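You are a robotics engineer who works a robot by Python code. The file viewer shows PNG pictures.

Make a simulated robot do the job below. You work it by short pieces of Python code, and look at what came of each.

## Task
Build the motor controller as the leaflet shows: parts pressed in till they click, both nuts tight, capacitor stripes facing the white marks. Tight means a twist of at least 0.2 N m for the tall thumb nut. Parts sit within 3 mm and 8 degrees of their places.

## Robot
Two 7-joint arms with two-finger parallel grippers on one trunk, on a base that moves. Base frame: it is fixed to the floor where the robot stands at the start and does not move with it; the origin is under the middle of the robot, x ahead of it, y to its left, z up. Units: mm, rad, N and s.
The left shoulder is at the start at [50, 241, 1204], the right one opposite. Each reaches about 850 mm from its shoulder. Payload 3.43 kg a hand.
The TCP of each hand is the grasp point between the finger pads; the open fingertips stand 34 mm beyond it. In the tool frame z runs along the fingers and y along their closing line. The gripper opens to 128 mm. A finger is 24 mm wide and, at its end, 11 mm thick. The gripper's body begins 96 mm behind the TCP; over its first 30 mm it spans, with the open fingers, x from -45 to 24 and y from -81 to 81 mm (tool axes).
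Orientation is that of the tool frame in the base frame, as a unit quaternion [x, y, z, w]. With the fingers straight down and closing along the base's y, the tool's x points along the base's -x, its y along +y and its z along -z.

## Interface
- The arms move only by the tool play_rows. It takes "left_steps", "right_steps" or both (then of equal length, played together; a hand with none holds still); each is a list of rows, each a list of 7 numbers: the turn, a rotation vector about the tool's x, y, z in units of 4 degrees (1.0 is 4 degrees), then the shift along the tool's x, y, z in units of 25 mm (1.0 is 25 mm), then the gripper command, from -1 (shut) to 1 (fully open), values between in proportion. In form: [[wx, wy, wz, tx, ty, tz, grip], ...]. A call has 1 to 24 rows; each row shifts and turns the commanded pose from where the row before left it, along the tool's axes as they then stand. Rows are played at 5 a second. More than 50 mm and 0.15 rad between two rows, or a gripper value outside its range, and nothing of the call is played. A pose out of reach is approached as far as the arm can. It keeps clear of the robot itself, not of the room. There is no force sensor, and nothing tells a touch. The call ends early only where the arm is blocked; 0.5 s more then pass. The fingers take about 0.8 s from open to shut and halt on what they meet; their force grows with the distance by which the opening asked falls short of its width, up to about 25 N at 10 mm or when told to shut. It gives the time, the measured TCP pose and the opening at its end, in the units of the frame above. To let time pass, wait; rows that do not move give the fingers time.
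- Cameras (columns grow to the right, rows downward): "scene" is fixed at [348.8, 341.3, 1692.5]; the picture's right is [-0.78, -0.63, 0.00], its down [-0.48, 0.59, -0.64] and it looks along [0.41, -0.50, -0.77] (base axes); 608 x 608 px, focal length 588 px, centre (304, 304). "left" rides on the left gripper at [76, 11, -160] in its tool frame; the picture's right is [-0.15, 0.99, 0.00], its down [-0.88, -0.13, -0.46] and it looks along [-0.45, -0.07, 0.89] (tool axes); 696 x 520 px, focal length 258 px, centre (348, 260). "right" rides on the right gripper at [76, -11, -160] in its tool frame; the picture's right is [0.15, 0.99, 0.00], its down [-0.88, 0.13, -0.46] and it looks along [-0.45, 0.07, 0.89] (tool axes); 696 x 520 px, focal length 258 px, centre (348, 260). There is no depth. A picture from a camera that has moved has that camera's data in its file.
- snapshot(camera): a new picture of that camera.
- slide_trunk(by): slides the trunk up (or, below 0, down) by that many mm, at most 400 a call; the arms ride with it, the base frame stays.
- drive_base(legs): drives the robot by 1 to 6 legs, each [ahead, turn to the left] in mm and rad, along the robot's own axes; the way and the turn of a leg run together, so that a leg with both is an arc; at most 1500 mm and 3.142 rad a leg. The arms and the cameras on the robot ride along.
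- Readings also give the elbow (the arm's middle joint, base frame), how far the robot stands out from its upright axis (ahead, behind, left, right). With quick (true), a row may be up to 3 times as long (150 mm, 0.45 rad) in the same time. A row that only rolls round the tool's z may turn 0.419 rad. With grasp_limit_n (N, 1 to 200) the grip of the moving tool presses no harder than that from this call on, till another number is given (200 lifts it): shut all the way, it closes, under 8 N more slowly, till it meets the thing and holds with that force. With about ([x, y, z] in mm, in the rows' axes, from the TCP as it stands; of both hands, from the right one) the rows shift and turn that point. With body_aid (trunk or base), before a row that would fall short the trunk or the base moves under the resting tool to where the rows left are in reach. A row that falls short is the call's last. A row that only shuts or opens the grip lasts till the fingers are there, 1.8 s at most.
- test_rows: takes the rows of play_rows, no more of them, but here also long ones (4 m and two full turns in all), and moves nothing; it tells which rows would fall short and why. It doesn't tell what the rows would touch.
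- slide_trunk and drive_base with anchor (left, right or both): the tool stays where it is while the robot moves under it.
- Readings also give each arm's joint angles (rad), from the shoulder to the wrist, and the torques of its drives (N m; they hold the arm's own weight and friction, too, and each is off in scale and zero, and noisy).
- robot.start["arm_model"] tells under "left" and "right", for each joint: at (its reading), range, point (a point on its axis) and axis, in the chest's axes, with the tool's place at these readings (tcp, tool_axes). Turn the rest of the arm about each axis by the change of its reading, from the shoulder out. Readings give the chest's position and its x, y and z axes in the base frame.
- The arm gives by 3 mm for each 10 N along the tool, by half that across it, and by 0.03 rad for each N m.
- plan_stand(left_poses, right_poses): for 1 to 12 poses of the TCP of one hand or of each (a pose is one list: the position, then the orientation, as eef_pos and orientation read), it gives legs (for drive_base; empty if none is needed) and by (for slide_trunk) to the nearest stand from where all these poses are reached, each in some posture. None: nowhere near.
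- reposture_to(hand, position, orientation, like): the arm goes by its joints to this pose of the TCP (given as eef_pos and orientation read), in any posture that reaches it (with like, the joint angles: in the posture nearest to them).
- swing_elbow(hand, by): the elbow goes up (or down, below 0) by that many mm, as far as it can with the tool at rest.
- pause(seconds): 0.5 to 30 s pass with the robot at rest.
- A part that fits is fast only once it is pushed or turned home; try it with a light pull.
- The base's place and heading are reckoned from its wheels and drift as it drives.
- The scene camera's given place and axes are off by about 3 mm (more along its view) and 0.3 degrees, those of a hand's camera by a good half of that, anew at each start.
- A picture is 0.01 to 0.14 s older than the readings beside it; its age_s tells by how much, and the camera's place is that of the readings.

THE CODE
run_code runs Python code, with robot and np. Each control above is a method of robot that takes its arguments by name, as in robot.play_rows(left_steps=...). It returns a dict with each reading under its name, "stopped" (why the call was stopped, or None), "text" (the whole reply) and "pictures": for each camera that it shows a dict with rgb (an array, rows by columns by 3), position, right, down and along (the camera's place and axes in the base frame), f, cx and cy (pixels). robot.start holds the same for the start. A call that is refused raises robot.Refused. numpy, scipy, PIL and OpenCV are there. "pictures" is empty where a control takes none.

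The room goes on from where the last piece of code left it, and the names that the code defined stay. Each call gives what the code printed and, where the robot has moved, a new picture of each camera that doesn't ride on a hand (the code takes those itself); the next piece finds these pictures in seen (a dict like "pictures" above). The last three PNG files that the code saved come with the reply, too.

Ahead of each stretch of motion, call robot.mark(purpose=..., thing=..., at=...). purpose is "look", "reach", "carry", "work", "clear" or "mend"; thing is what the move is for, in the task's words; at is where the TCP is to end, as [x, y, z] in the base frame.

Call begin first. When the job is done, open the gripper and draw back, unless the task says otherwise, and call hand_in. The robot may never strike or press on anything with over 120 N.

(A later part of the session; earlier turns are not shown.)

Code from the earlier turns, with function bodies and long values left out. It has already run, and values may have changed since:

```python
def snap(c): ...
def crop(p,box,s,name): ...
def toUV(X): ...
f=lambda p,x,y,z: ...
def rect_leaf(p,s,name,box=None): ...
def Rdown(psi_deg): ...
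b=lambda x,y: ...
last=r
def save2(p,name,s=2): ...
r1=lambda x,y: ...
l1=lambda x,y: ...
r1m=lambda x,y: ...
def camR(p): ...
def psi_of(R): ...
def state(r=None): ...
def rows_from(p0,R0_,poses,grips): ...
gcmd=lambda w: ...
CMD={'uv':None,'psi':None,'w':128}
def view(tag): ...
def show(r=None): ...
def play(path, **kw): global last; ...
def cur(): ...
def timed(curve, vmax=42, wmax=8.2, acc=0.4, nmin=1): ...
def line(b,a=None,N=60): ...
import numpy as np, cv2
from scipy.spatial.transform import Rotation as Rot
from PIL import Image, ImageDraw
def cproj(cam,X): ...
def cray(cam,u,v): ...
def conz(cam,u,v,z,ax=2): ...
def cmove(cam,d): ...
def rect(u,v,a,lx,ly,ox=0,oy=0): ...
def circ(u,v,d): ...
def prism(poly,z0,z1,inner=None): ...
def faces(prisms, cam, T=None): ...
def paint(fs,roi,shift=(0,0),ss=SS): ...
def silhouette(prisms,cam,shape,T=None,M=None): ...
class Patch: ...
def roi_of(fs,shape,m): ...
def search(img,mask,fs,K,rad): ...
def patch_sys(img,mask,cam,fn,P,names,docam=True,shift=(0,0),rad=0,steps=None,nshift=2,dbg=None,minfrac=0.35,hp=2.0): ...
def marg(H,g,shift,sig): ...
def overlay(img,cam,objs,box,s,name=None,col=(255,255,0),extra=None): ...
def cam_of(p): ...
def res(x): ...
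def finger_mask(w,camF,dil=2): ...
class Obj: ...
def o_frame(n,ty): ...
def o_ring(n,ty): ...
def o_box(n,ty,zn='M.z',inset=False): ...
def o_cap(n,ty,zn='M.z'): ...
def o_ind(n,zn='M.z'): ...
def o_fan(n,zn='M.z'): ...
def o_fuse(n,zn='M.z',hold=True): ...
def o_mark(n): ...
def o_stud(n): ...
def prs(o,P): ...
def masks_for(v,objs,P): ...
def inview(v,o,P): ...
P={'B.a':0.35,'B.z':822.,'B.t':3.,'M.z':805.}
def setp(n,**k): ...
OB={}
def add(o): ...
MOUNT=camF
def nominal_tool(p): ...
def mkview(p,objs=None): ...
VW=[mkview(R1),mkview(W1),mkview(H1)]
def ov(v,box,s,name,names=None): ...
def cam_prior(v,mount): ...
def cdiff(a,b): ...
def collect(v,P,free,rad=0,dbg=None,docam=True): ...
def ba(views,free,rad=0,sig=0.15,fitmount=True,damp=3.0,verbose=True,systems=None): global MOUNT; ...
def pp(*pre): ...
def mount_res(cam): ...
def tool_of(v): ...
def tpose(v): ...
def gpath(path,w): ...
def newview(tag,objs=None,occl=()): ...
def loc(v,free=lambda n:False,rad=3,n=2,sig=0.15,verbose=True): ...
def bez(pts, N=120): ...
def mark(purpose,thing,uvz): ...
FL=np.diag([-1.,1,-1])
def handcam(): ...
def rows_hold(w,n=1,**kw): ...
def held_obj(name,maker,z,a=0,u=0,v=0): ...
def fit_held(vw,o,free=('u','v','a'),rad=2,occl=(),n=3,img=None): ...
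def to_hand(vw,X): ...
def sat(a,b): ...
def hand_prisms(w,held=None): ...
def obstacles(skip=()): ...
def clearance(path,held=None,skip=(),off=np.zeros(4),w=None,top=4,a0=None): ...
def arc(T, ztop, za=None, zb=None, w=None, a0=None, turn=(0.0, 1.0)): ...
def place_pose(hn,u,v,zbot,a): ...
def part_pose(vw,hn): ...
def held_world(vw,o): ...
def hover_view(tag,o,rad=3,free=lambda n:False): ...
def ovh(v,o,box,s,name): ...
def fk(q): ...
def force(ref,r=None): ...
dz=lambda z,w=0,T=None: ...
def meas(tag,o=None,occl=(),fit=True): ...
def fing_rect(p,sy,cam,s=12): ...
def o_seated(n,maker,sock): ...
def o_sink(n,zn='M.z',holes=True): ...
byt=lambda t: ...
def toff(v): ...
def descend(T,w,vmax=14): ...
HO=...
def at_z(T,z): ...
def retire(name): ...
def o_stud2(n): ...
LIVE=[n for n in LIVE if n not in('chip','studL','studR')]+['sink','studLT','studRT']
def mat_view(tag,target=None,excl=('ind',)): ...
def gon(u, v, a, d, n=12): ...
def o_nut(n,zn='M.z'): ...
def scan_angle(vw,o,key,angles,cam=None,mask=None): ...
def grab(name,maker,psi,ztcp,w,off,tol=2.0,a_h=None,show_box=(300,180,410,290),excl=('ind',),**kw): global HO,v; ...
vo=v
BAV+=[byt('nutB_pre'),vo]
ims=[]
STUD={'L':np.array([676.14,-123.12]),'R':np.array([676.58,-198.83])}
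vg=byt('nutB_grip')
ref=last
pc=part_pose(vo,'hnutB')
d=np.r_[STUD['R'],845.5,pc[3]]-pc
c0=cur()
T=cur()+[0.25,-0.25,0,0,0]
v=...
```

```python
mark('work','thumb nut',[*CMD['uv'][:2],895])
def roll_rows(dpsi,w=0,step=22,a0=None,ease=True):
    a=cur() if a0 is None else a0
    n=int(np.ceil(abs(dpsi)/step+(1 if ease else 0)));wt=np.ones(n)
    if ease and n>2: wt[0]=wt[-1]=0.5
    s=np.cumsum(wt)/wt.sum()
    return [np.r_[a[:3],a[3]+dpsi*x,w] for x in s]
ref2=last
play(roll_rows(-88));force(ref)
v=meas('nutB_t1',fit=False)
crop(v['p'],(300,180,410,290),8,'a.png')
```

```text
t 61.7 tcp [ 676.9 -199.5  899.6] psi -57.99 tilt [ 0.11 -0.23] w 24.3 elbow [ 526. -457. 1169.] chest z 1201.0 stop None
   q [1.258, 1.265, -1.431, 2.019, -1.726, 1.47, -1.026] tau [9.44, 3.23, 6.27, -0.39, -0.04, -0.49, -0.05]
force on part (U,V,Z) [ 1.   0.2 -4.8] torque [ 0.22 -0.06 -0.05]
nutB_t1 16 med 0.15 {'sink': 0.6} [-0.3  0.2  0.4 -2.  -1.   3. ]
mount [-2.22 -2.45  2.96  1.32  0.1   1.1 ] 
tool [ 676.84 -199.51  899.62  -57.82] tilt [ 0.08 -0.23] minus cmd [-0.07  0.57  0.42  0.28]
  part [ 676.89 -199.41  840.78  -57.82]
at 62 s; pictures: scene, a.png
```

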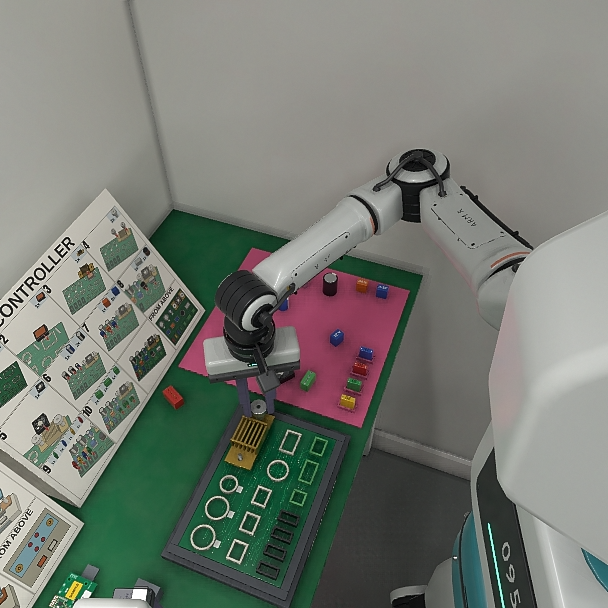

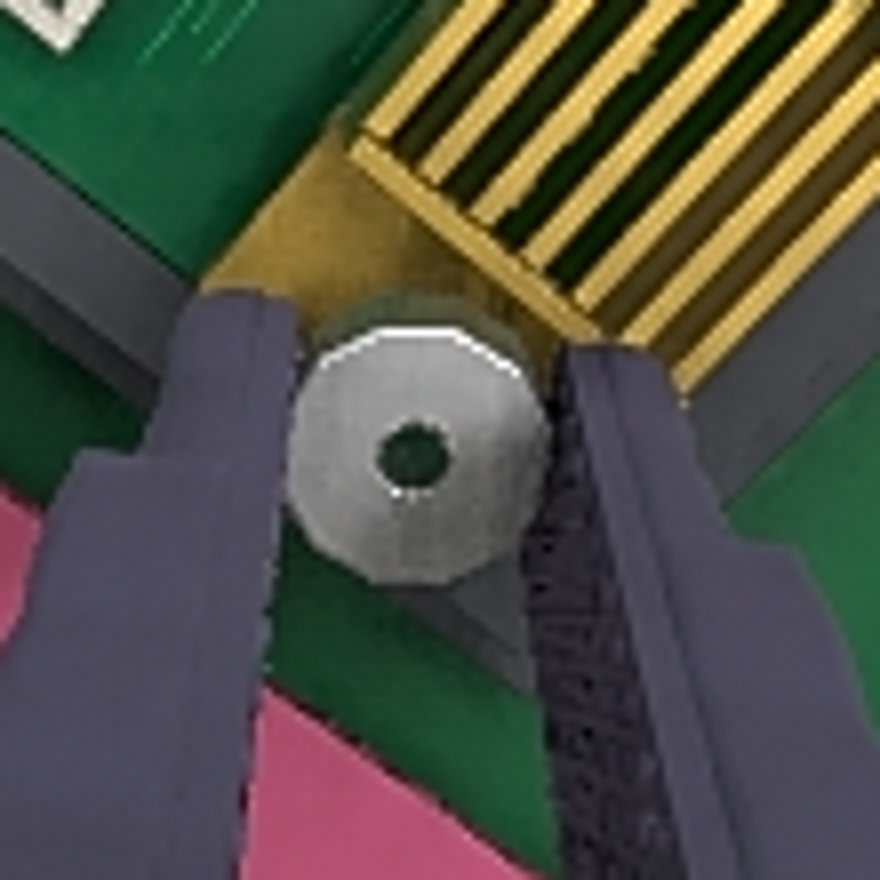

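```python
def nut_in_hand(vw,o):
    m=finger_mask(vw['p']['w'],MOUNT,0);A_=np.arange(-15,15,2.5)
    fit_held(vw,o,free=('u','v'),n=2)
    e=scan_angle(vw,o,o.name+'.a',A_,cam=handcam(),mask=m);P[o.name+'.a']=A_[np.argmin(e)];print('   angle',P[o.name+'.a'],(e/e.min()).round(2))
for t in('nutB_grip','nutB_dn1','nutB_t1'): nut_in_hand(byt(t),HO)
c=cur();c[2]-=0.8
play([c]+roll_rows(-100,a0=c));force(ref)
v=meas('nutB_t2',fit=False);nut_in_hand(v,HO)
crop(v['p'],(300,180,410,290),8,'a.png')
```

```text
held hnutB {'u': np.float64(-0.27), 'v': np.float64(0.11), 'z': -58.84, 'a': 0.0} sd [0.08 0.12] noise 16.6
   angle -2.5 [1.11 1.12 1.09 1.07 1.04 1.   1.   1.02 1.04 1.07 1.1  1.11]
held hnutB {'u': np.float64(-0.52), 'v': np.float64(0.23), 'z': -58.84, 'a': np.float64(-2.5)} sd [0.06 0.08] noise 23.9
   angle 2.5 [1.18 1.18 1.16 1.14 1.09 1.05 1.03 1.   1.07 1.09 1.11 1.15]
held hnutB {'u': np.float64(-0.41), 'v': np.float64(0.01), 'z': -58.84, 'a': np.float64(2.5)} sd [0.06 0.08] noise 20.2
   angle 7.5 [1.2  1.26 1.3  1.31 1.27 1.22 1.17 1.07 1.   1.   1.05 1.15]
t 63.5 tcp [ 676.2 -198.   898.8] psi -157.87 tilt [-0.11 -0.12] w 24.3 elbow [ 523. -456. 1165.] chest z 1203.0 stop None
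   q [1.211, 1.26, -1.381, 2.014, -1.733, 1.484, 0.716] tau [9.03, 2.16, 6.09, -0.51, -0.41, -0.68, -0.02]
force on part (U,V,Z) [ 2.3  1.1 -7.1] torque [ 0.06 -0.13 -0.07]
nutB_t2 26 med 0.16 {'mk2': 0.6} [-0.2 -0.8  0.4  0.8  1.   3.4]
mount [-2.22 -2.45  2.96  1.32  0.1   1.09] 
tool [ 676.11 -199.4   899.27 -157.82] tilt [-0.28 -0.11] minus cmd [-0.79  0.67  0.87  0.28]
  part [ 676.21 -199.37  840.43 -150.32]
held hnutB {'u': np.float64(-0.2), 'v': np.float64(-0.11), 'z': -58.84, 'a': np.float64(7.5)} sd [0.06 0.08] noise 13.6
   angle 5.0 [1.16 1.19 1.22 1.22 1.2  1.17 1.1  1.04 1.   1.01 1.05 1.09]
at 64 s; pictures: scene, a.png
```

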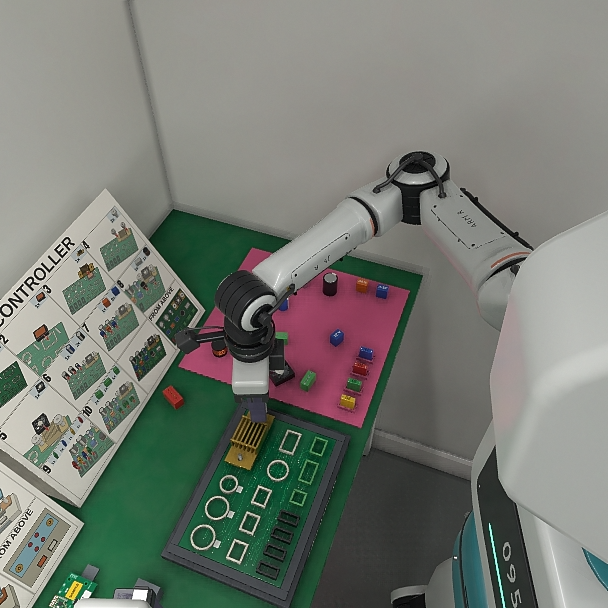

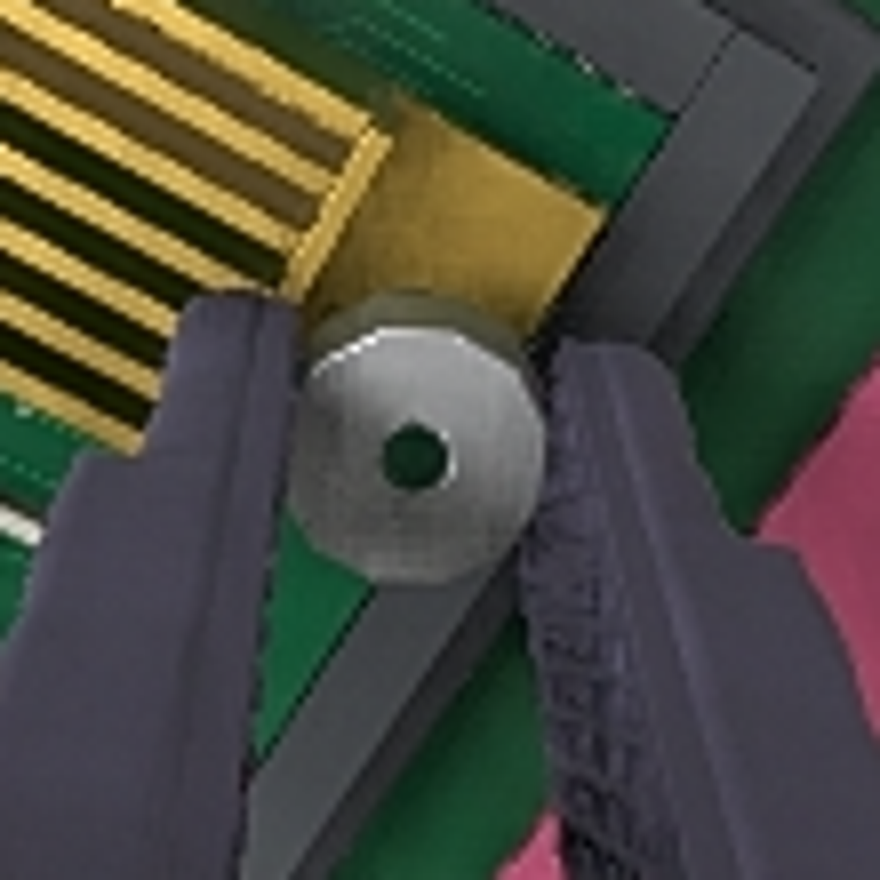

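```python
def screw_rows(dpsi,w=0,a0=None,step=23):
    a=cur() if a0 is None else a0
    rows=roll_rows(dpsi,w,step,a0=a)
    for x in rows: x[2]=a[2]+1.5*(x[3]-a[3])/360
    return rows
try:
    play(screw_rows(-122));SHIFT_OK=True
except robot.Refused as e:
    print('refused',e);SHIFT_OK=False
    play(roll_rows(-122))
force(ref)
v=meas('nutB_t3',fit=False);nut_in_hand(v,HO)
print([l for l in last['text'].split('\n') if 'allow' in l])
crop(v['p'],(300,180,410,290),8,'a.png')
```

```text
t 65.3 tcp [ 677.  -197.7  898.1] psi 80.11 tilt [ 0.06 -0.1 ] w 24.3 elbow [ 524. -455. 1162.] chest z 1203.0 stop None
   q [1.152, 1.257, -1.312, 2.016, -1.745, 1.497, 2.843] tau [8.06, 3.34, 5.26, -0.34, 0.02, -0.27, 0.0]
force on part (U,V,Z) [ 0.1 -0.4 -7.5] torque [ 0.2  -0.1  -0.09]
nutB_t3 11 med 0.16 {} [-0.7 -0.9  1.1  2.6  1.2  2.4]
mount [-2.22 -2.45  2.96  1.32  0.09  1.09] 
tool [ 676.69 -198.85  898.89 -279.85] tilt [-0.04  0.21] minus cmd [-0.21  1.22  1.    0.25]
  part [ 676.72 -198.86  840.05 -274.85]
held hnutB {'u': np.float64(0.12), 'v': np.float64(0.17), 'z': -58.84, 'a': np.float64(5.0)} sd [0.06 0.08] noise 32.9
   angle 7.5 [1.11 1.11 1.13 1.14 1.13 1.11 1.06 1.03 1.   1.   1.03 1.07]
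["right joints allow a turn about the tool's z of: [0.175, -5.76]"]
at 65 s; pictures: scene, a.png
```

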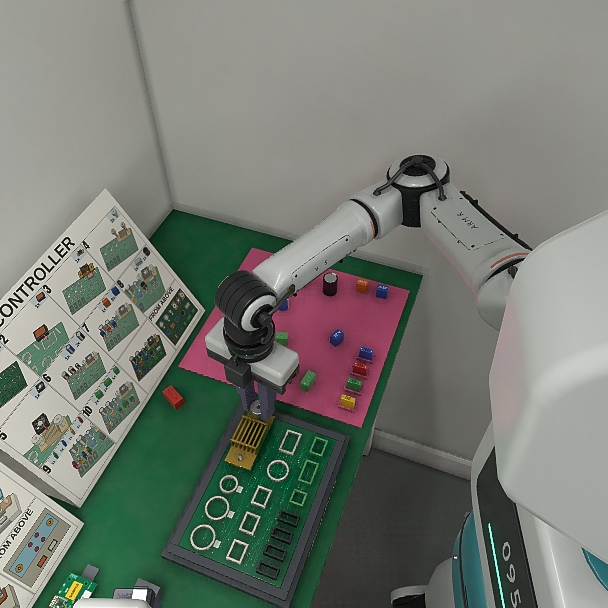

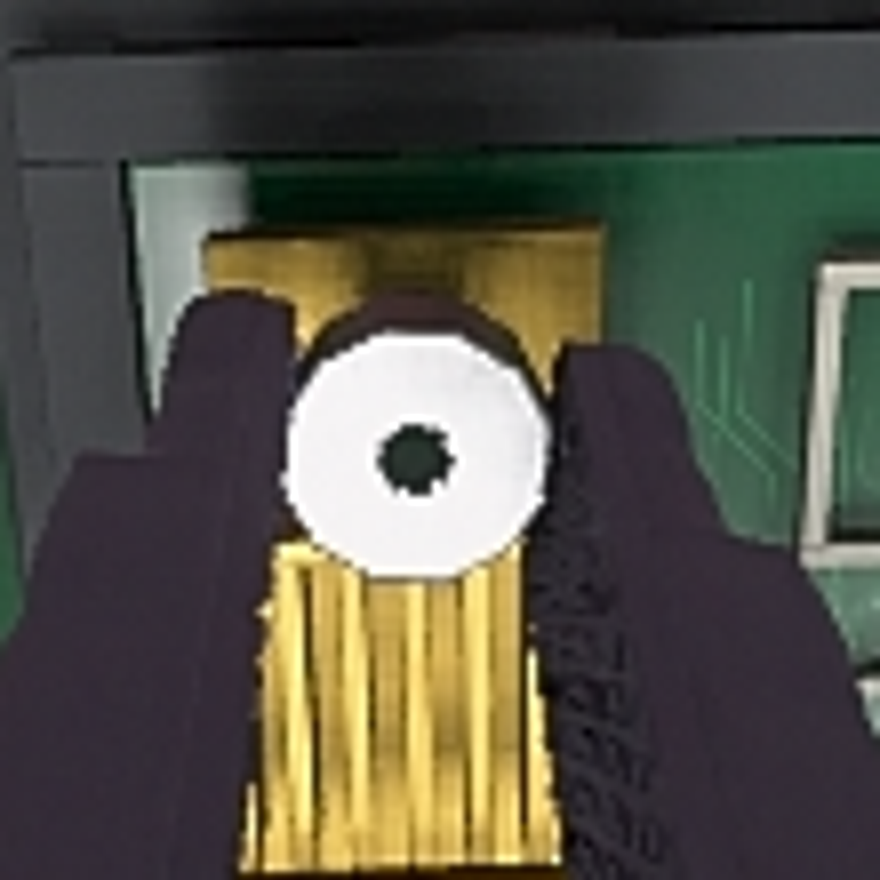

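```python
def restroke(tag,ztrue,back=330,fwd=330,**kw):
    global v
    c=cur();c[2]=ztrue+0.7;o=c.copy();o[4]=36
    play([c,o]+roll_rows(back,36,23,a0=o))
    v0=newview(tag+'_open',list(LIVE));v0['mask']=v0['mask']|cv2.dilate(silhouette(HO.fn(P),handcam(),v0['mask'].shape),np.ones((7,7),np.uint8));loc(v0,rad=2,n=1,verbose=False)
    nut_in_hand(v0,HO)
    c=cur();c[4]=0
    play([c],**kw);r0=last
    c[2]-=0.6
    play(screw_rows(-fwd,a0=c));force(r0)
    v=meas(tag,fit=False);nut_in_hand(v,HO)
    crop(v['p'],(300,180,410,290),8,'a.png')
o=cur();o[4]=36;print(play(roll_rows(330,36,23,a0=o),test=True))
restroke('nutB_s2',898.9)
```

```text
every row is in reach
t 69.6 tcp [ 677.2 -198.1  897.9] psi 50.14 tilt [0. 0.] w 36.1 elbow [ 526. -455. 1173.] chest z 1202.0 stop None
   q [1.285, 1.265, -1.47, 2.016, -1.723, 1.452, -2.911] tau [10.4, 3.07, 6.72, -0.06, 0.13, -0.27, -0.07]
tool [ 676.98 -199.2   898.72   50.11] tilt [-0.09  0.14] minus cmd [ 0.07  0.87 -0.88  0.21]
held hnutB {'u': np.float64(0.26), 'v': np.float64(0.31), 'z': -58.84, 'a': np.float64(7.5)} sd [0.06 0.05] noise 35.7
   angle 10.0 [1.08 1.1  1.12 1.14 1.1  1.09 1.07 1.04 1.01 1.   1.   1.03]
t 70.4 tcp [ 677.1 -198.   898. ] psi 49.98 tilt [-0.03  0.11] w 25.6 elbow [ 526. -455. 1173.] chest z 1202.0 stop None
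   q [1.285, 1.265, -1.468, 2.016, -1.721, 1.452, -2.911] tau [10.65, 2.14, 6.7, -0.29, -0.01, -0.1, -0.07]
t 74.0 tcp [ 677.2 -197.9  897.4] psi 79.87 tilt [ 0.02 -0.26] w 25.6 elbow [ 523. -455. 1159.] chest z 1198.5 stop None
   q [1.173, 1.257, -1.332, 2.018, -1.742, 1.501, 2.852] tau [9.08, 2.63, 5.78, -0.5, 0.08, -0.21, -0.06]
force on part (U,V,Z) [-0.  -0.1 -3.7] torque [ 0.11  0.02 -0.02]
nutB_s2 11 med 0.18 {} [-0.3 -1.3  0.4  3.6 -0.2  4.1]
mount [-2.22 -2.45  2.96  1.32  0.09  1.09] 
tool [ 676.56 -198.87  897.76 -279.98] tilt [ 0.06 -0.08] minus cmd [-0.34  1.21  0.13  0.12]
  part [ 676.37 -198.63  838.92 -269.98]
held hnutB {'u': np.float64(0.28), 'v': np.float64(0.2), 'z': -58.84, 'a': np.float64(10.0)} sd [0.06 0.07] noise 31.6
   angle 5.0 [1.08 1.12 1.14 1.16 1.14 1.12 1.06 1.04 1.   1.01 1.01 1.05]
at 74 s; pictures: scene, a.png
```

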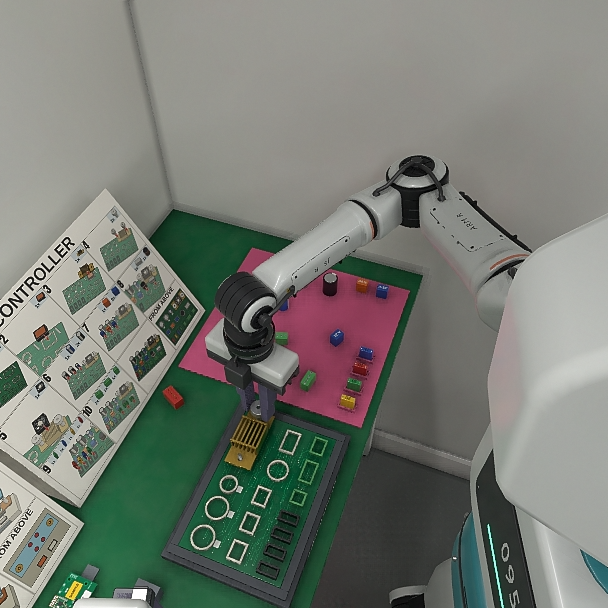

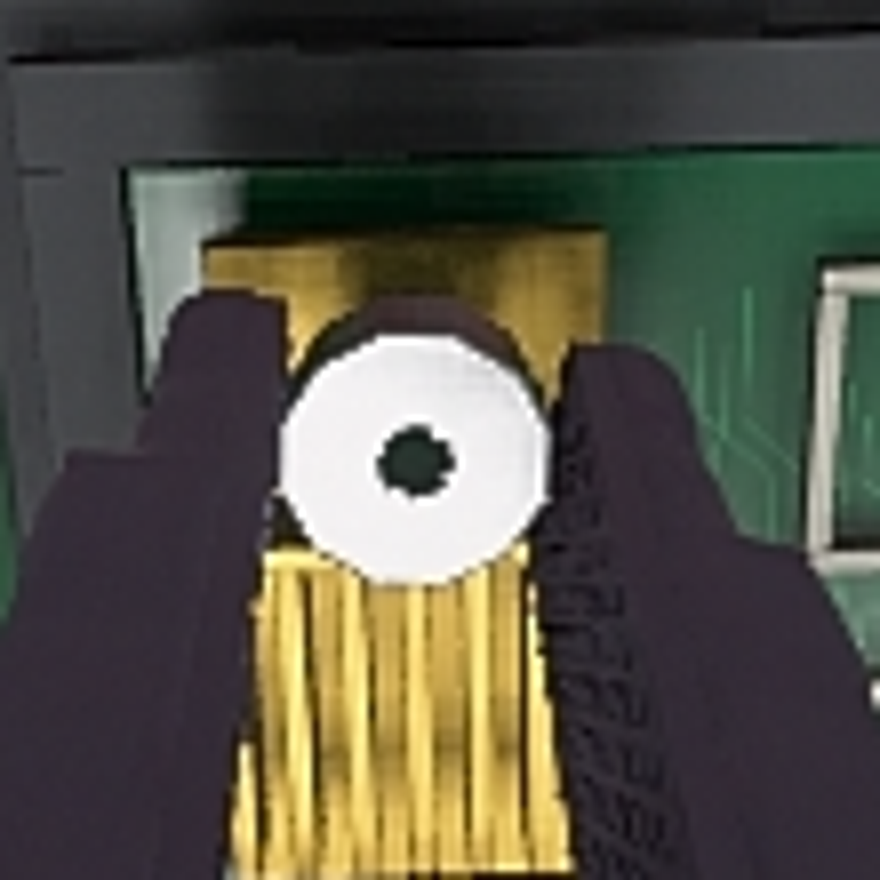

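```python
restroke('nutB_s3',897.8,grasp_limit_n=16)
```

```text
t 78.4 tcp [ 676.  -198.7  896.5] psi 50.40 tilt [-0.08 -0.14] w 36.0 elbow [ 529. -457. 1173.] chest z 1200.0 stop None
   q [1.312, 1.262, -1.496, 2.018, -1.717, 1.454, -2.908] tau [10.08, 1.22, 7.14, -0.61, -0.08, -0.25, -0.08]
tool [ 676.52 -198.6   897.18   50.28] tilt [-0.04 -0.08] minus cmd [-0.39  1.47 -1.32  0.38]
held hnutB {'u': np.float64(0.37), 'v': np.float64(-0.29), 'z': -58.84, 'a': np.float64(5.0)} sd [0.06 0.05] noise 35.8
   angle 7.5 [1.09 1.1  1.09 1.09 1.08 1.08 1.07 1.05 1.01 1.   1.01 1.04]
t 79.6 tcp [ 676.2 -198.9  896.4] psi 50.24 tilt [ 0.03 -0.11] w 26.2 elbow [ 529. -457. 1173.] chest z 1200.0 stop None
   q [1.312, 1.262, -1.496, 2.018, -1.719, 1.454, -2.908] tau [10.95, 2.55, 6.68, -0.08, 0.05, -0.17, -0.05]
t 83.2 tcp [ 676.5 -198.8  895. ] psi 80.03 tilt [0.04 0.16] w 26.2 elbow [ 522. -457. 1156.] chest z 1203.1 stop None
   q [1.124, 1.257, -1.293, 2.014, -1.754, 1.489, 2.84] tau [9.08, 6.0, 5.83, -0.68, -0.44, 0.22, -0.05]
force on part (U,V,Z) [ 0.6 -3.8 -3. ] torque [ 0.25 -0.1  -0.01]
nutB_s3 11 med 0.15 {} [ 0.1 -1.1  0.8  3.5 -0.7  2.2]
mount [-2.22 -2.45  2.96  1.32  0.09  1.09] 
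tool [ 676.59 -198.96  896.03 -279.97] tilt [0.07 0.45] minus cmd [-0.31  1.11 -0.49  0.13]
  part [ 677.02 -198.19  837.19 -272.47]
held hnutB {'u': np.float64(0.41), 'v': np.float64(0.3), 'z': -58.84, 'a': np.float64(7.5)} sd [0.06 0.06] noise 30.9
   angle 5.0 [1.11 1.14 1.16 1.16 1.14 1.12 1.07 1.05 1.   1.01 1.04 1.06]
at 83 s; pictures: scene, a.png
```

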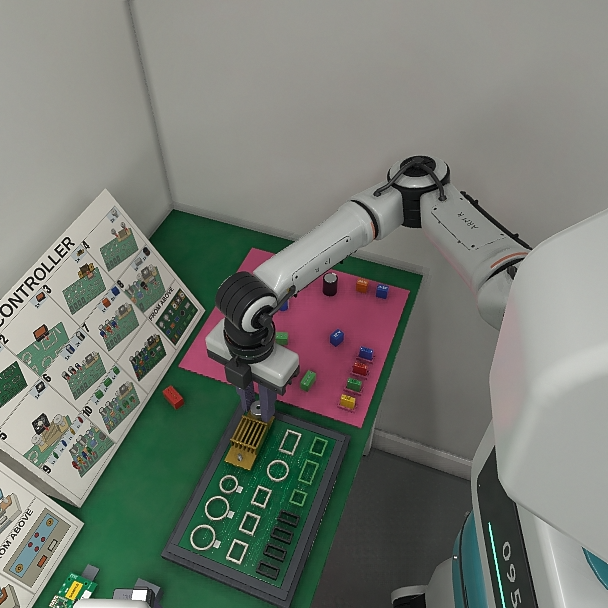

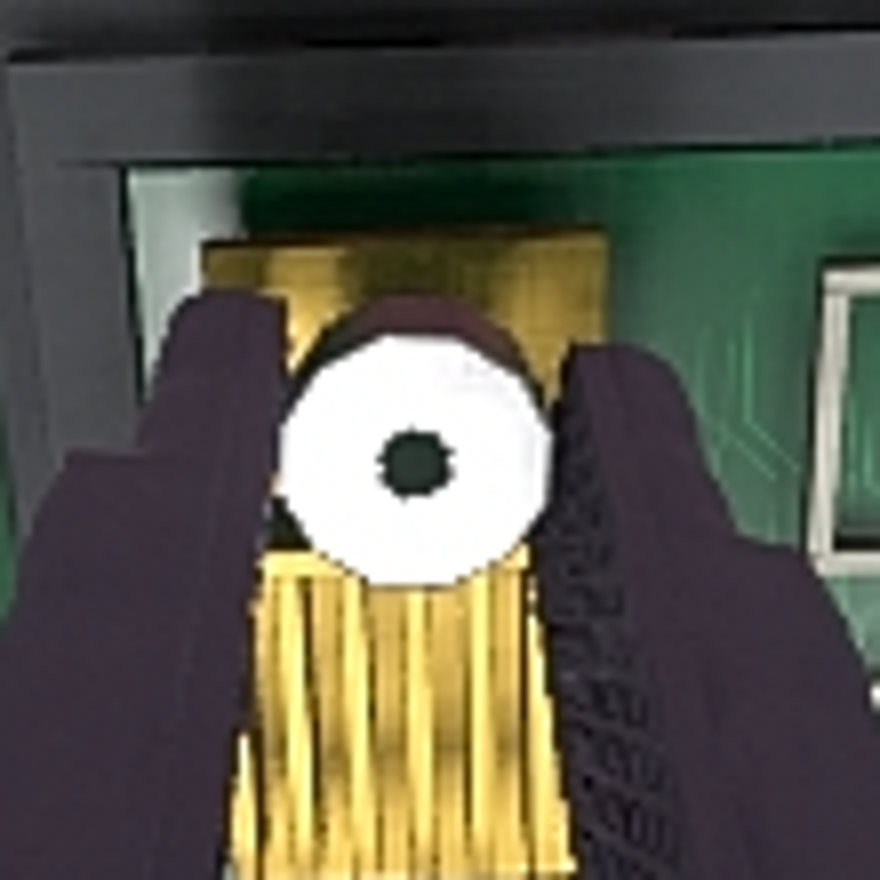

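```python
def rewind(tag,ztrue,back=330,**kw):
    c=cur();c[2]=ztrue+1.0;o=c.copy();o[4]=36
    play([c,o]+roll_rows(back,36,23,a0=o))
    v0=newview(tag+'_open',list(LIVE));v0['mask']=v0['mask']|cv2.dilate(silhouette(HO.fn(P),handcam(),v0['mask'].shape),np.ones((7,7),np.uint8));loc(v0,rad=2,n=1,verbose=False)
    c=cur();c[4]=0
    play([c],**kw);return last
def turn(d,dz0=0):
    c=cur();c[2]-=dz0
    rows=roll_rows(-d,0,23,a0=c,ease=d>100)
    for x in rows: x[2]=c[2]+1.25*(x[3]-c[3])/360
    play(rows);return last['right_joint torques'][6]
r0=rewind('nutB_s4',896.7)
for d in (180,50,50,50):
    t7=turn(d,0.3 if d==180 else 0);print('t7',t7)
    if t7>0.12: break
force(r0);v=meas('nutB_s4',fit=False);nut_in_hand(v,HO)
crop(v['p'],(300,180,410,290),8,'a.png')
```

```text
t 87.3 tcp [ 677.1 -198.5  896.5] psi 50.40 tilt [0.19 0.17] w 35.7 elbow [ 525. -455. 1172.] chest z 1202.6 stop None
   q [1.265, 1.265, -1.452, 2.018, -1.728, 1.45, -2.915] tau [9.98, 3.14, 6.58, 0.26, -0.1, -0.17, -0.11]
tool [ 676.75 -199.08  897.23   50.17] tilt [-0.09  0.23] minus cmd [-0.16  1.   -0.47  0.27]
t 88.4 tcp [ 677.2 -198.8  896.5] psi 49.73 tilt [0.08 0.14] w 24.4 elbow [ 525. -455. 1172.] chest z 1202.6 stop None
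   q [1.265, 1.265, -1.452, 2.018, -1.73, 1.452, -2.906] tau [10.91, 2.44, 6.4, -0.01, 0.05, -0.13, -0.08]
t 90.6 tcp [ 676.8 -199.8  896. ] psi -130.02 tilt [ 0.14 -0.08] w 24.4 elbow [ 524. -456. 1166.] chest z 1200.5 stop None
   q [1.22, 1.264, -1.398, 2.019, -1.738, 1.471, 0.234] tau [9.11, 2.72, 5.79, 0.16, 0.09, -0.5, -0.02]
t7 -0.02
t 91.5 tcp [ 676.7 -199.6  895.8] psi 179.83 tilt [ 0.08 -0.24] w 24.4 elbow [ 525. -455. 1160.] chest z 1200.5 stop None
   q [1.176, 1.257, -1.347, 2.014, -1.745, 1.489, 1.107] tau [9.87, 3.33, 6.08, 0.24, -0.27, -0.51, -0.05]
t7 -0.05
t 92.5 tcp [ 677.  -199.4  895.7] psi 129.84 tilt [-0.19 -0.28] w 24.4 elbow [ 525. -455. 1160.] chest z 1200.1 stop None
   q [1.18, 1.255, -1.349, 2.011, -1.74, 1.489, 1.972] tau [9.57, 2.63, 6.58, -0.39, -0.17, -0.46, -0.07]
t7 -0.07
t 93.4 tcp [ 677.9 -199.6  894.8] psi 79.87 tilt [ 0.12 -0.2 ] w 24.4 elbow [ 523. -456. 1163.] chest z 1199.2 stop None
   q [1.185, 1.26, -1.354, 2.018, -1.744, 1.485, 2.85] tau [9.08, 2.7, 5.47, -0.1, 0.08, -0.23, -0.07]
t7 -0.07
force on part (U,V,Z) [-0.   0.1 -4.1] torque [ 0.07 -0.02 -0.01]
nutB_s4 11 med 0.16 {} [-0.6 -0.   0.2  3.6  1.4 -0.3]
mount [-2.22 -2.45  2.96  1.32  0.08  1.09] 
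tool [ 676.69 -199.27  896.01 -280.13] tilt [0.08 0.11] minus cmd [-0.21  0.8  -0.24 -0.03]
  part [ 676.55 -198.7   837.17 -275.13]
held hnutB {'u': np.float64(0.4), 'v': np.float64(0.18), 'z': -58.84, 'a': np.float64(5.0)} sd [0.07 0.09] noise 32.1
   angle 5.0 [1.07 1.1  1.12 1.13 1.11 1.08 1.06 1.04 1.   1.01 1.   1.03]
at 93 s; pictures: scene, a.png
```

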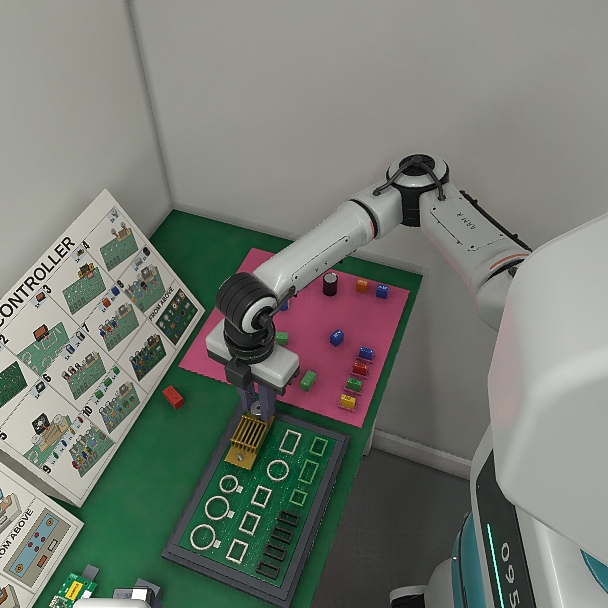

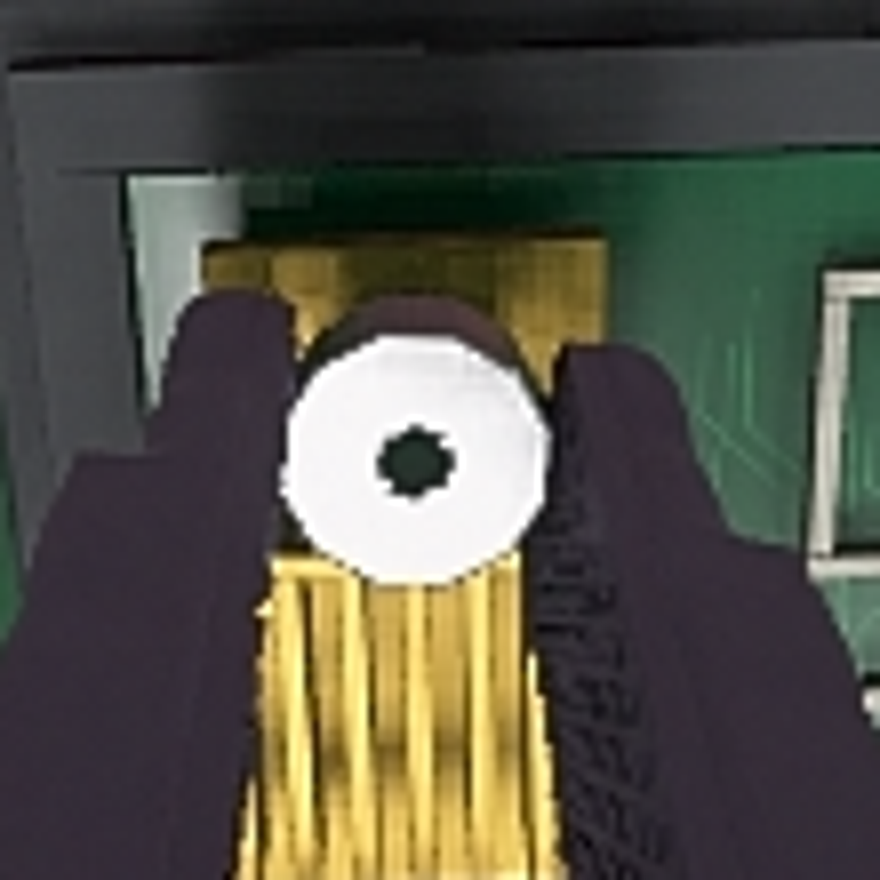

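```python
r0=rewind('nutB_s5',896.1,back=270)
tot=0
for d in [45]*6:
    t7=turn(d,0.3 if tot==0 else 0);tot+=d;print('t7',t7,tot)
    if t7>0.08: break
force(r0);v=meas('nutB_s5',fit=False);nut_in_hand(v,HO)
crop(v['p'],(300,180,410,290),8,'a.png')
```

```text
t 97.2 tcp [ 678.1 -199.9  894.5] psi -9.74 tilt [-0.08  0.14] w 35.5 elbow [ 524. -456. 1172.] chest z 1201.9 stop None
   q [1.271, 1.264, -1.461, 2.012, -1.726, 1.449, -1.869] tau [10.25, 2.98, 6.43, 0.24, 0.05, -0.24, -0.01]
tool [ 676.88 -199.25  895.66   -9.74] tilt [-0.05  0.13] minus cmd [-0.03  0.82 -1.44  0.36]
t 98.4 tcp [ 677.9 -200.1  894.3] psi -9.85 tilt [0. 0.] w 24.4 elbow [ 524. -456. 1172.] chest z 1201.8 stop None
   q [1.271, 1.264, -1.461, 2.012, -1.726, 1.45, -1.868] tau [10.63, 3.02, 6.65, 0.14, 0.01, -0.2, -0.02]
t 99.3 tcp [ 677.1 -199.3  895.8] psi -55.20 tilt [-0.16 -0.02] w 24.4 elbow [ 525. -457. 1170.] chest z 1201.8 stop None
   q [1.23, 1.264, -1.415, 2.014, -1.733, 1.461, -1.079] tau [10.61, 3.28, 7.24, -0.25, -0.02, -0.18, -0.01]
t7 -0.01 45
t 100.1 tcp [ 677.1 -199.3  895.6] psi -99.97 tilt [0.04 0.16] w 24.4 elbow [ 527. -457. 1169.] chest z 1200.8 stop None
   q [1.246, 1.265, -1.433, 2.016, -1.731, 1.456, -0.293] tau [9.93, 3.62, 6.97, 0.3, -0.03, -0.26, -0.04]
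t7 -0.04 90
t 100.8 tcp [ 677.1 -199.3  895.5] psi -145.02 tilt [0. 0.] w 24.4 elbow [ 525. -456. 1165.] chest z 1200.9 stop None
   q [1.206, 1.264, -1.386, 2.018, -1.742, 1.47, 0.492] tau [11.05, 3.9, 7.43, -0.13, 0.05, -0.24, -0.08]
t7 -0.08 135
t 101.7 tcp [ 677.1 -199.3  895.4] psi 169.91 tilt [ 0.08 -0.14] w 24.4 elbow [ 525. -456. 1165.] chest z 1200.8 stop None
   q [1.208, 1.262, -1.388, 2.016, -1.742, 1.47, 1.278] tau [10.03, 3.17, 6.19, -0.3, -0.01, -0.57, -0.08]
t7 -0.08 180
t 102.5 tcp [ 677.1 -199.3  895.3] psi 125.02 tilt [ 0.09 -0.07] w 24.4 elbow [ 524. -456. 1163.] chest z 1200.8 stop None
   q [1.168, 1.258, -1.342, 2.016, -1.751, 1.484, 2.059] tau [9.23, 3.35, 5.79, 0.02, 0.03, -0.06, -0.15]
t7 -0.15 225
t 103.3 tcp [ 678.4 -198.9  893.9] psi 79.87 tilt [ 0.02 -0.26] w 24.4 elbow [ 525. -455. 1160.] chest z 1204.0 stop None
   q [1.145, 1.255, -1.325, 2.012, -1.759, 1.484, 2.847] tau [9.63, 4.59, 6.03, 0.33, -0.02, -0.23, 0.02]
t7 0.02 270
force on part (U,V,Z) [-0.3 -0.8 -2. ] torque [ 0.15 -0.1  -0.04]
nutB_s5 11 med 0.19 {} [-1.  -1.   0.6  4.   0.2 -1.4]
mount [-2.22 -2.45  2.96  1.32  0.08  1.09] 
tool [ 676.62 -199.54  894.7  -280.05] tilt [0.03 0.02] minus cmd [-0.29  0.53 -1.16  0.05]
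  part [ 676.53 -199.1   835.86 -275.05]
held hnutB {'u': np.float64(1.04), 'v': np.float64(0.11), 'z': -58.84, 'a': np.float64(5.0)} sd [0.06 0.08] noise 32.7
   angle 7.5 [1.12 1.14 1.17 1.17 1.16 1.14 1.1  1.05 1.02 1.   1.04 1.08]
at 103 s; pictures: scene, a.png
```

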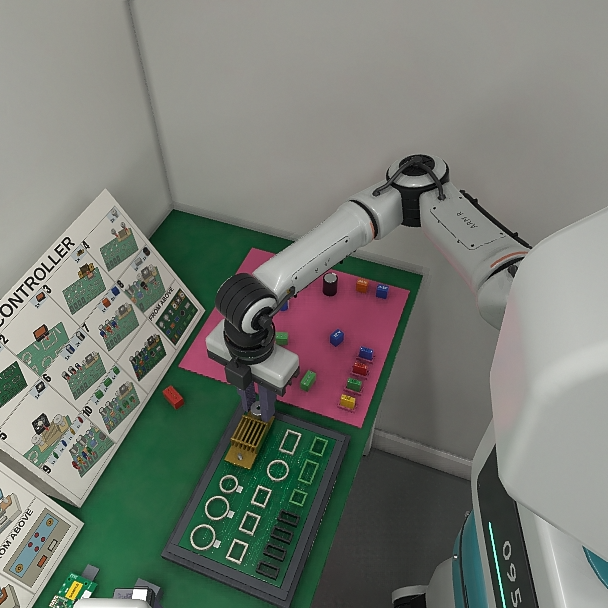

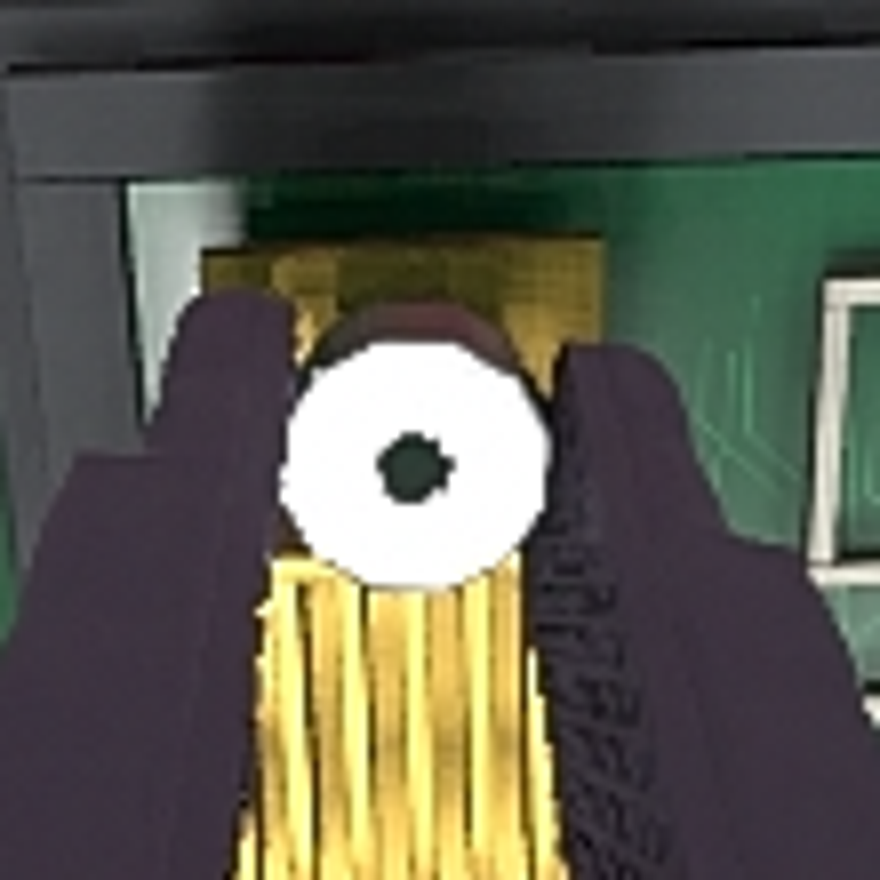

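```python
def nut_height(vw,o,stud):
    import io,contextlib
    with contextlib.redirect_stdout(io.StringIO()): fit_held(vw,o,free=('u','v'),n=2)
    Rt,tt=tool_of(vw);X=tt+Rt@FL@np.array([P[o.name+'.u'],P[o.name+'.v'],P[o.name+'.z']+P['nut.h']])
    c=vw['cam'][1];d=X-c;t=((stud-c[:2])@d[:2])/(d[:2]@d[:2]);Y=c+t*d
    return Y[2]-P['nut.h'],Y[:2]-stud,tt[2]
for w_ in VW:
    if w_['tag'].startswith('nutB_') and w_['tag'] not in('nutB_hover','nutB_pre','nutB_grip'):
        z,e,tz=nut_height(w_,HO,STUD['R']);print('%-14s psi %5.0f bottom %.2f side %s tool z %.2f w %.1f'%(w_['tag'],w_['p']['cmd']['psi'],z,e.round(2),tz,w_['p']['w']))
Ln=snap('left');Sn=snap('scene')
crop(Ln,(60,160,180,230),10,'a.png');crop(Sn,(215,385,295,480),12,'b.png')
```

```text
nutB_over      psi    30 bottom 853.54 side [ 0.22 -0.25] tool z 913.12 w 24.9
nutB_on        psi    30 bottom 845.49 side [-0.24  0.27] tool z 904.85 w 24.9
nutB_dn0       psi    30 bottom 842.06 side [ 0.18 -0.21] tool z 901.83 w 24.9
nutB_dn1       psi    30 bottom 840.16 side [ 0.14 -0.16] tool z 900.04 w 24.8
nutB_t1        psi   -58 bottom 841.68 side [-0.16 -0.14] tool z 899.62 w 24.3
nutB_t2        psi  -158 bottom 841.95 side [ 0.08 -0.13] tool z 899.27 w 24.3
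nutB_t3        psi  -280 bottom 840.64 side [-0.02 -0.  ] tool z 898.89 w 24.3
nutB_s2_open   psi    50 bottom 840.42 side [ 0.18 -0.1 ] tool z 898.72 w 36.1
nutB_s2        psi  -280 bottom 839.50 side [-0.08 -0.  ] tool z 897.76 w 25.6
nutB_s3_open   psi    50 bottom 839.39 side [ 0.13 -0.07] tool z 897.18 w 36.0
nutB_s3        psi  -280 bottom 838.45 side [-0.16 -0.  ] tool z 896.03 w 26.2
nutB_s4_open   psi    50 bottom 838.69 side [ 0.39 -0.22] tool z 897.23 w 35.7
nutB_s4        psi  -280 bottom 837.23 side [0.03 0.  ] tool z 896.01 w 24.4
nutB_s5_open   psi   -10 bottom 838.01 side [ 0.01 -0.34] tool z 895.66 w 35.5
nutB_s5        psi  -280 bottom 836.67 side [0.07 0.  ] tool z 894.70 w 24.4
at 103 s; pictures: a.png, b.png
```

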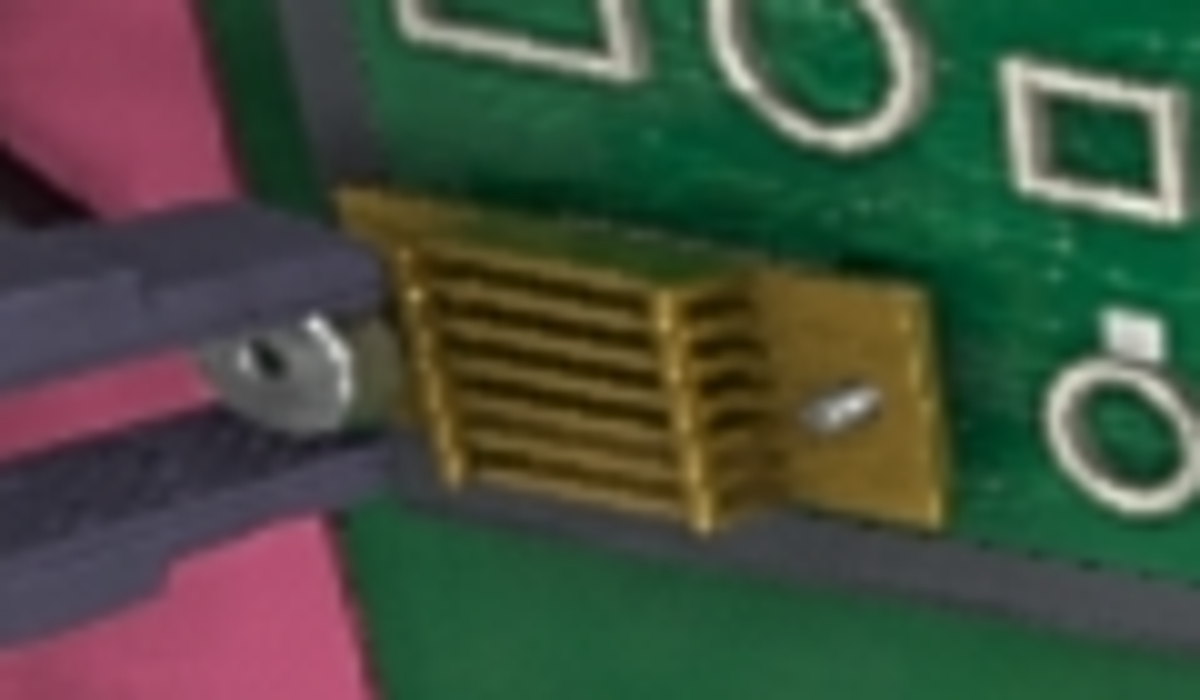

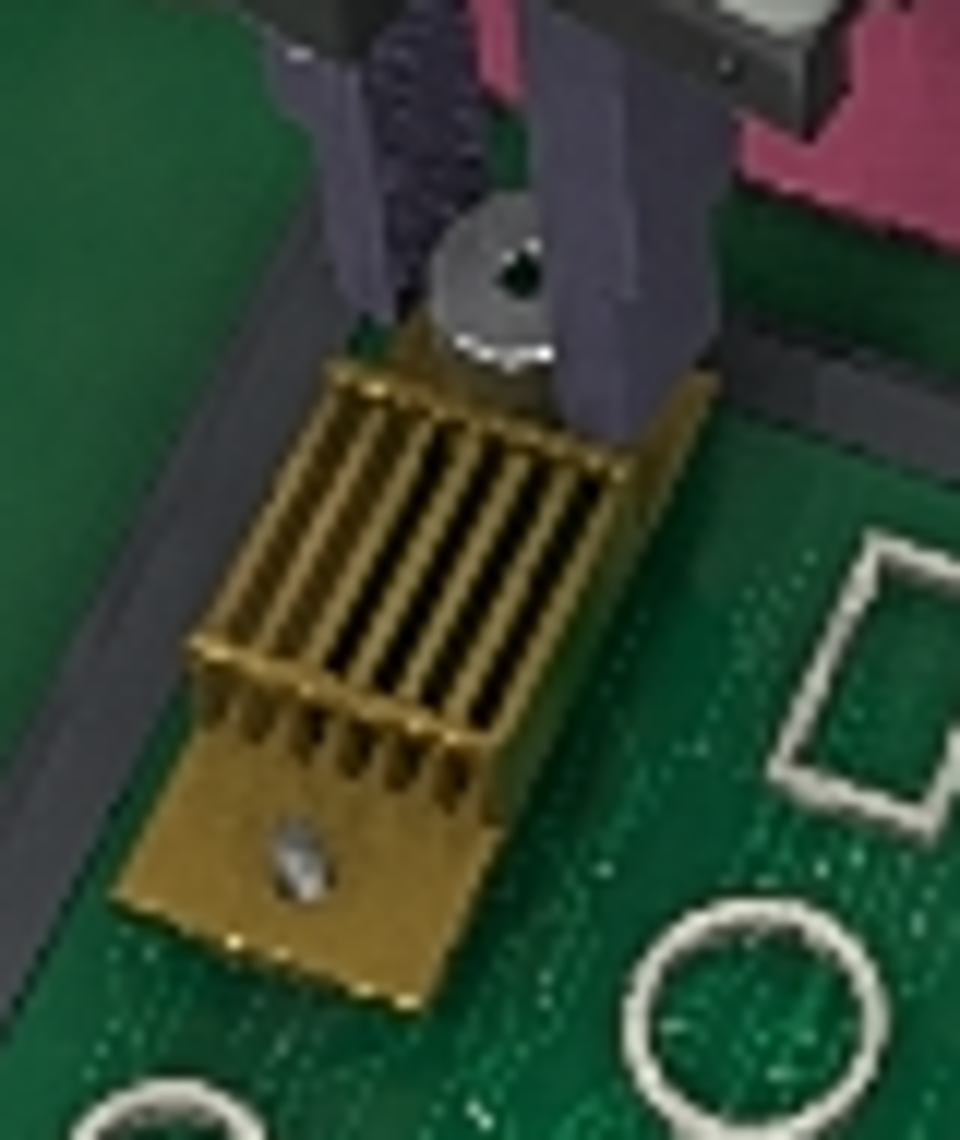

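```python
def tilted(n,maker):
    setp('zero',u=0,v=0,a=0,z=0);base=maker('zero','zero.z')
    for k in('tu','tv'): P.setdefault(n+'.'+k,0.)
    def fn(P):
        R=(Rot.from_rotvec(np.radians([P[n+'.tu'],P[n+'.tv'],0]))*Rot.from_euler('z',P[n+'.a'],degrees=True)).as_matrix()
        return base.fn(P),(R,np.array([P[n+'.u'],P[n+'.v'],P[n+'.z']]))
    return Obj(n,fn,[n+'.'+k for k in('u','v','z','a','tu','tv')])
def fit_obj(vws,o,free,n=4,rad=2,prior=0.05,masks=None):
    names=[o.name+'.'+k for k in free]
    for it in range(n):
        H=np.eye(len(names))*prior;g=np.zeros(len(names))
        for i,vw in enumerate(vws):
            r=patch_sys(vw['img'],vw['mask'] if masks is None else masks[i],vw['cam'],o.fn,P,names,docam=False,rad=rad if it==0 else 0,minfrac=0.1)
            if r is None: continue
            h,gg=marg(r[0],r[1],r[2],0.06);H+=h;g+=gg
        d=np.linalg.solve(H,g)
        for k,x in zip(names,d): P[k]+=x
    print(o.name,{k:round(float(P[o.name+'.'+k]),2) for k in free},'sd',np.sqrt(np.diag(np.linalg.inv(H))).round(2))
setp('sk',u=P['sink.u'],v=P['sink.v'],a=P['sink.a'],z=P['sink.z']);SK=tilted('sk',lambda n,zn:o_sink(n,zn,holes=False))
vL=dict(img=Ln['rgb'],cam=byt('L1')['cam'],mask=np.zeros((520,696),np.uint8),kind='left',tag='Ln',objs=[n for n in LIVE if n[0]=='S' or n.startswith('mk')],sh={},occl=['sink']);vL['cam0']=vL['cam']
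vL['mask'][165:215,:100]=1
vS=dict(img=Sn['rgb'],cam=byt('S0')['cam'],mask=np.zeros((608,608),np.uint8),kind='scene',tag='Sn',objs=vL['objs'],sh={},occl=['sink']);vS['cam0']=vS['cam'];vS['mask'][:420,230:290]=1
for w_ in (vL,vS):
    for i in range(3): ba([w_],lambda n:False,rad=3 if i==0 else 0,fitmount=False,verbose=i==2)
fit_obj([vL,vS,byt('nutB_s5')],SK,('u','v','z','a','tu','tv'))
overlay(vL['img'],vL['cam'],[SK.fn(P)],(60,160,180,230),10,'a.png')
for t in ('nutB_t3','nutB_s4','nutB_s5'):
    setp('sk',z=P['sink.z'],tu=0,tv=0);fit_obj([byt(t)],SK,('u','v','a','tu'))
overlay(v['img'],v['cam'],[SK.fn(P)],(300,180,410,320),8,'b.png')
```

```text
Ln 17 med 0.12 {} [ 0.6 -1.2  1.   2.6  2.2  1.8]
mount [-2.22 -2.45  2.96  1.32  0.08  1.09] 
Sn 18 med 0.09 {} [-0.8  0.1 -1.1 -0.6 -0.3  1.8]
mount [-2.22 -2.45  2.96  1.32  0.08  1.09] 
sk {'u': 676.58, 'v': -160.73, 'z': 833.08, 'a': -89.06, 'tu': 1.98, 'tv': 0.03} sd [0.07 0.06 0.1  0.08 0.12 0.14]
sk {'u': 676.9, 'v': -160.56, 'a': -89.06, 'tu': 0.1} sd [0.08 0.07 0.18 0.16]
sk {'u': 677.06, 'v': -160.65, 'a': -89.2, 'tu': 0.26} sd [0.08 0.07 0.17 0.15]
sk {'u': 677.18, 'v': -160.26, 'a': -89.46, 'tu': 2.02} sd [0.09 0.07 0.16 0.15]
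at 103 s; pictures: a.png, b.png
```

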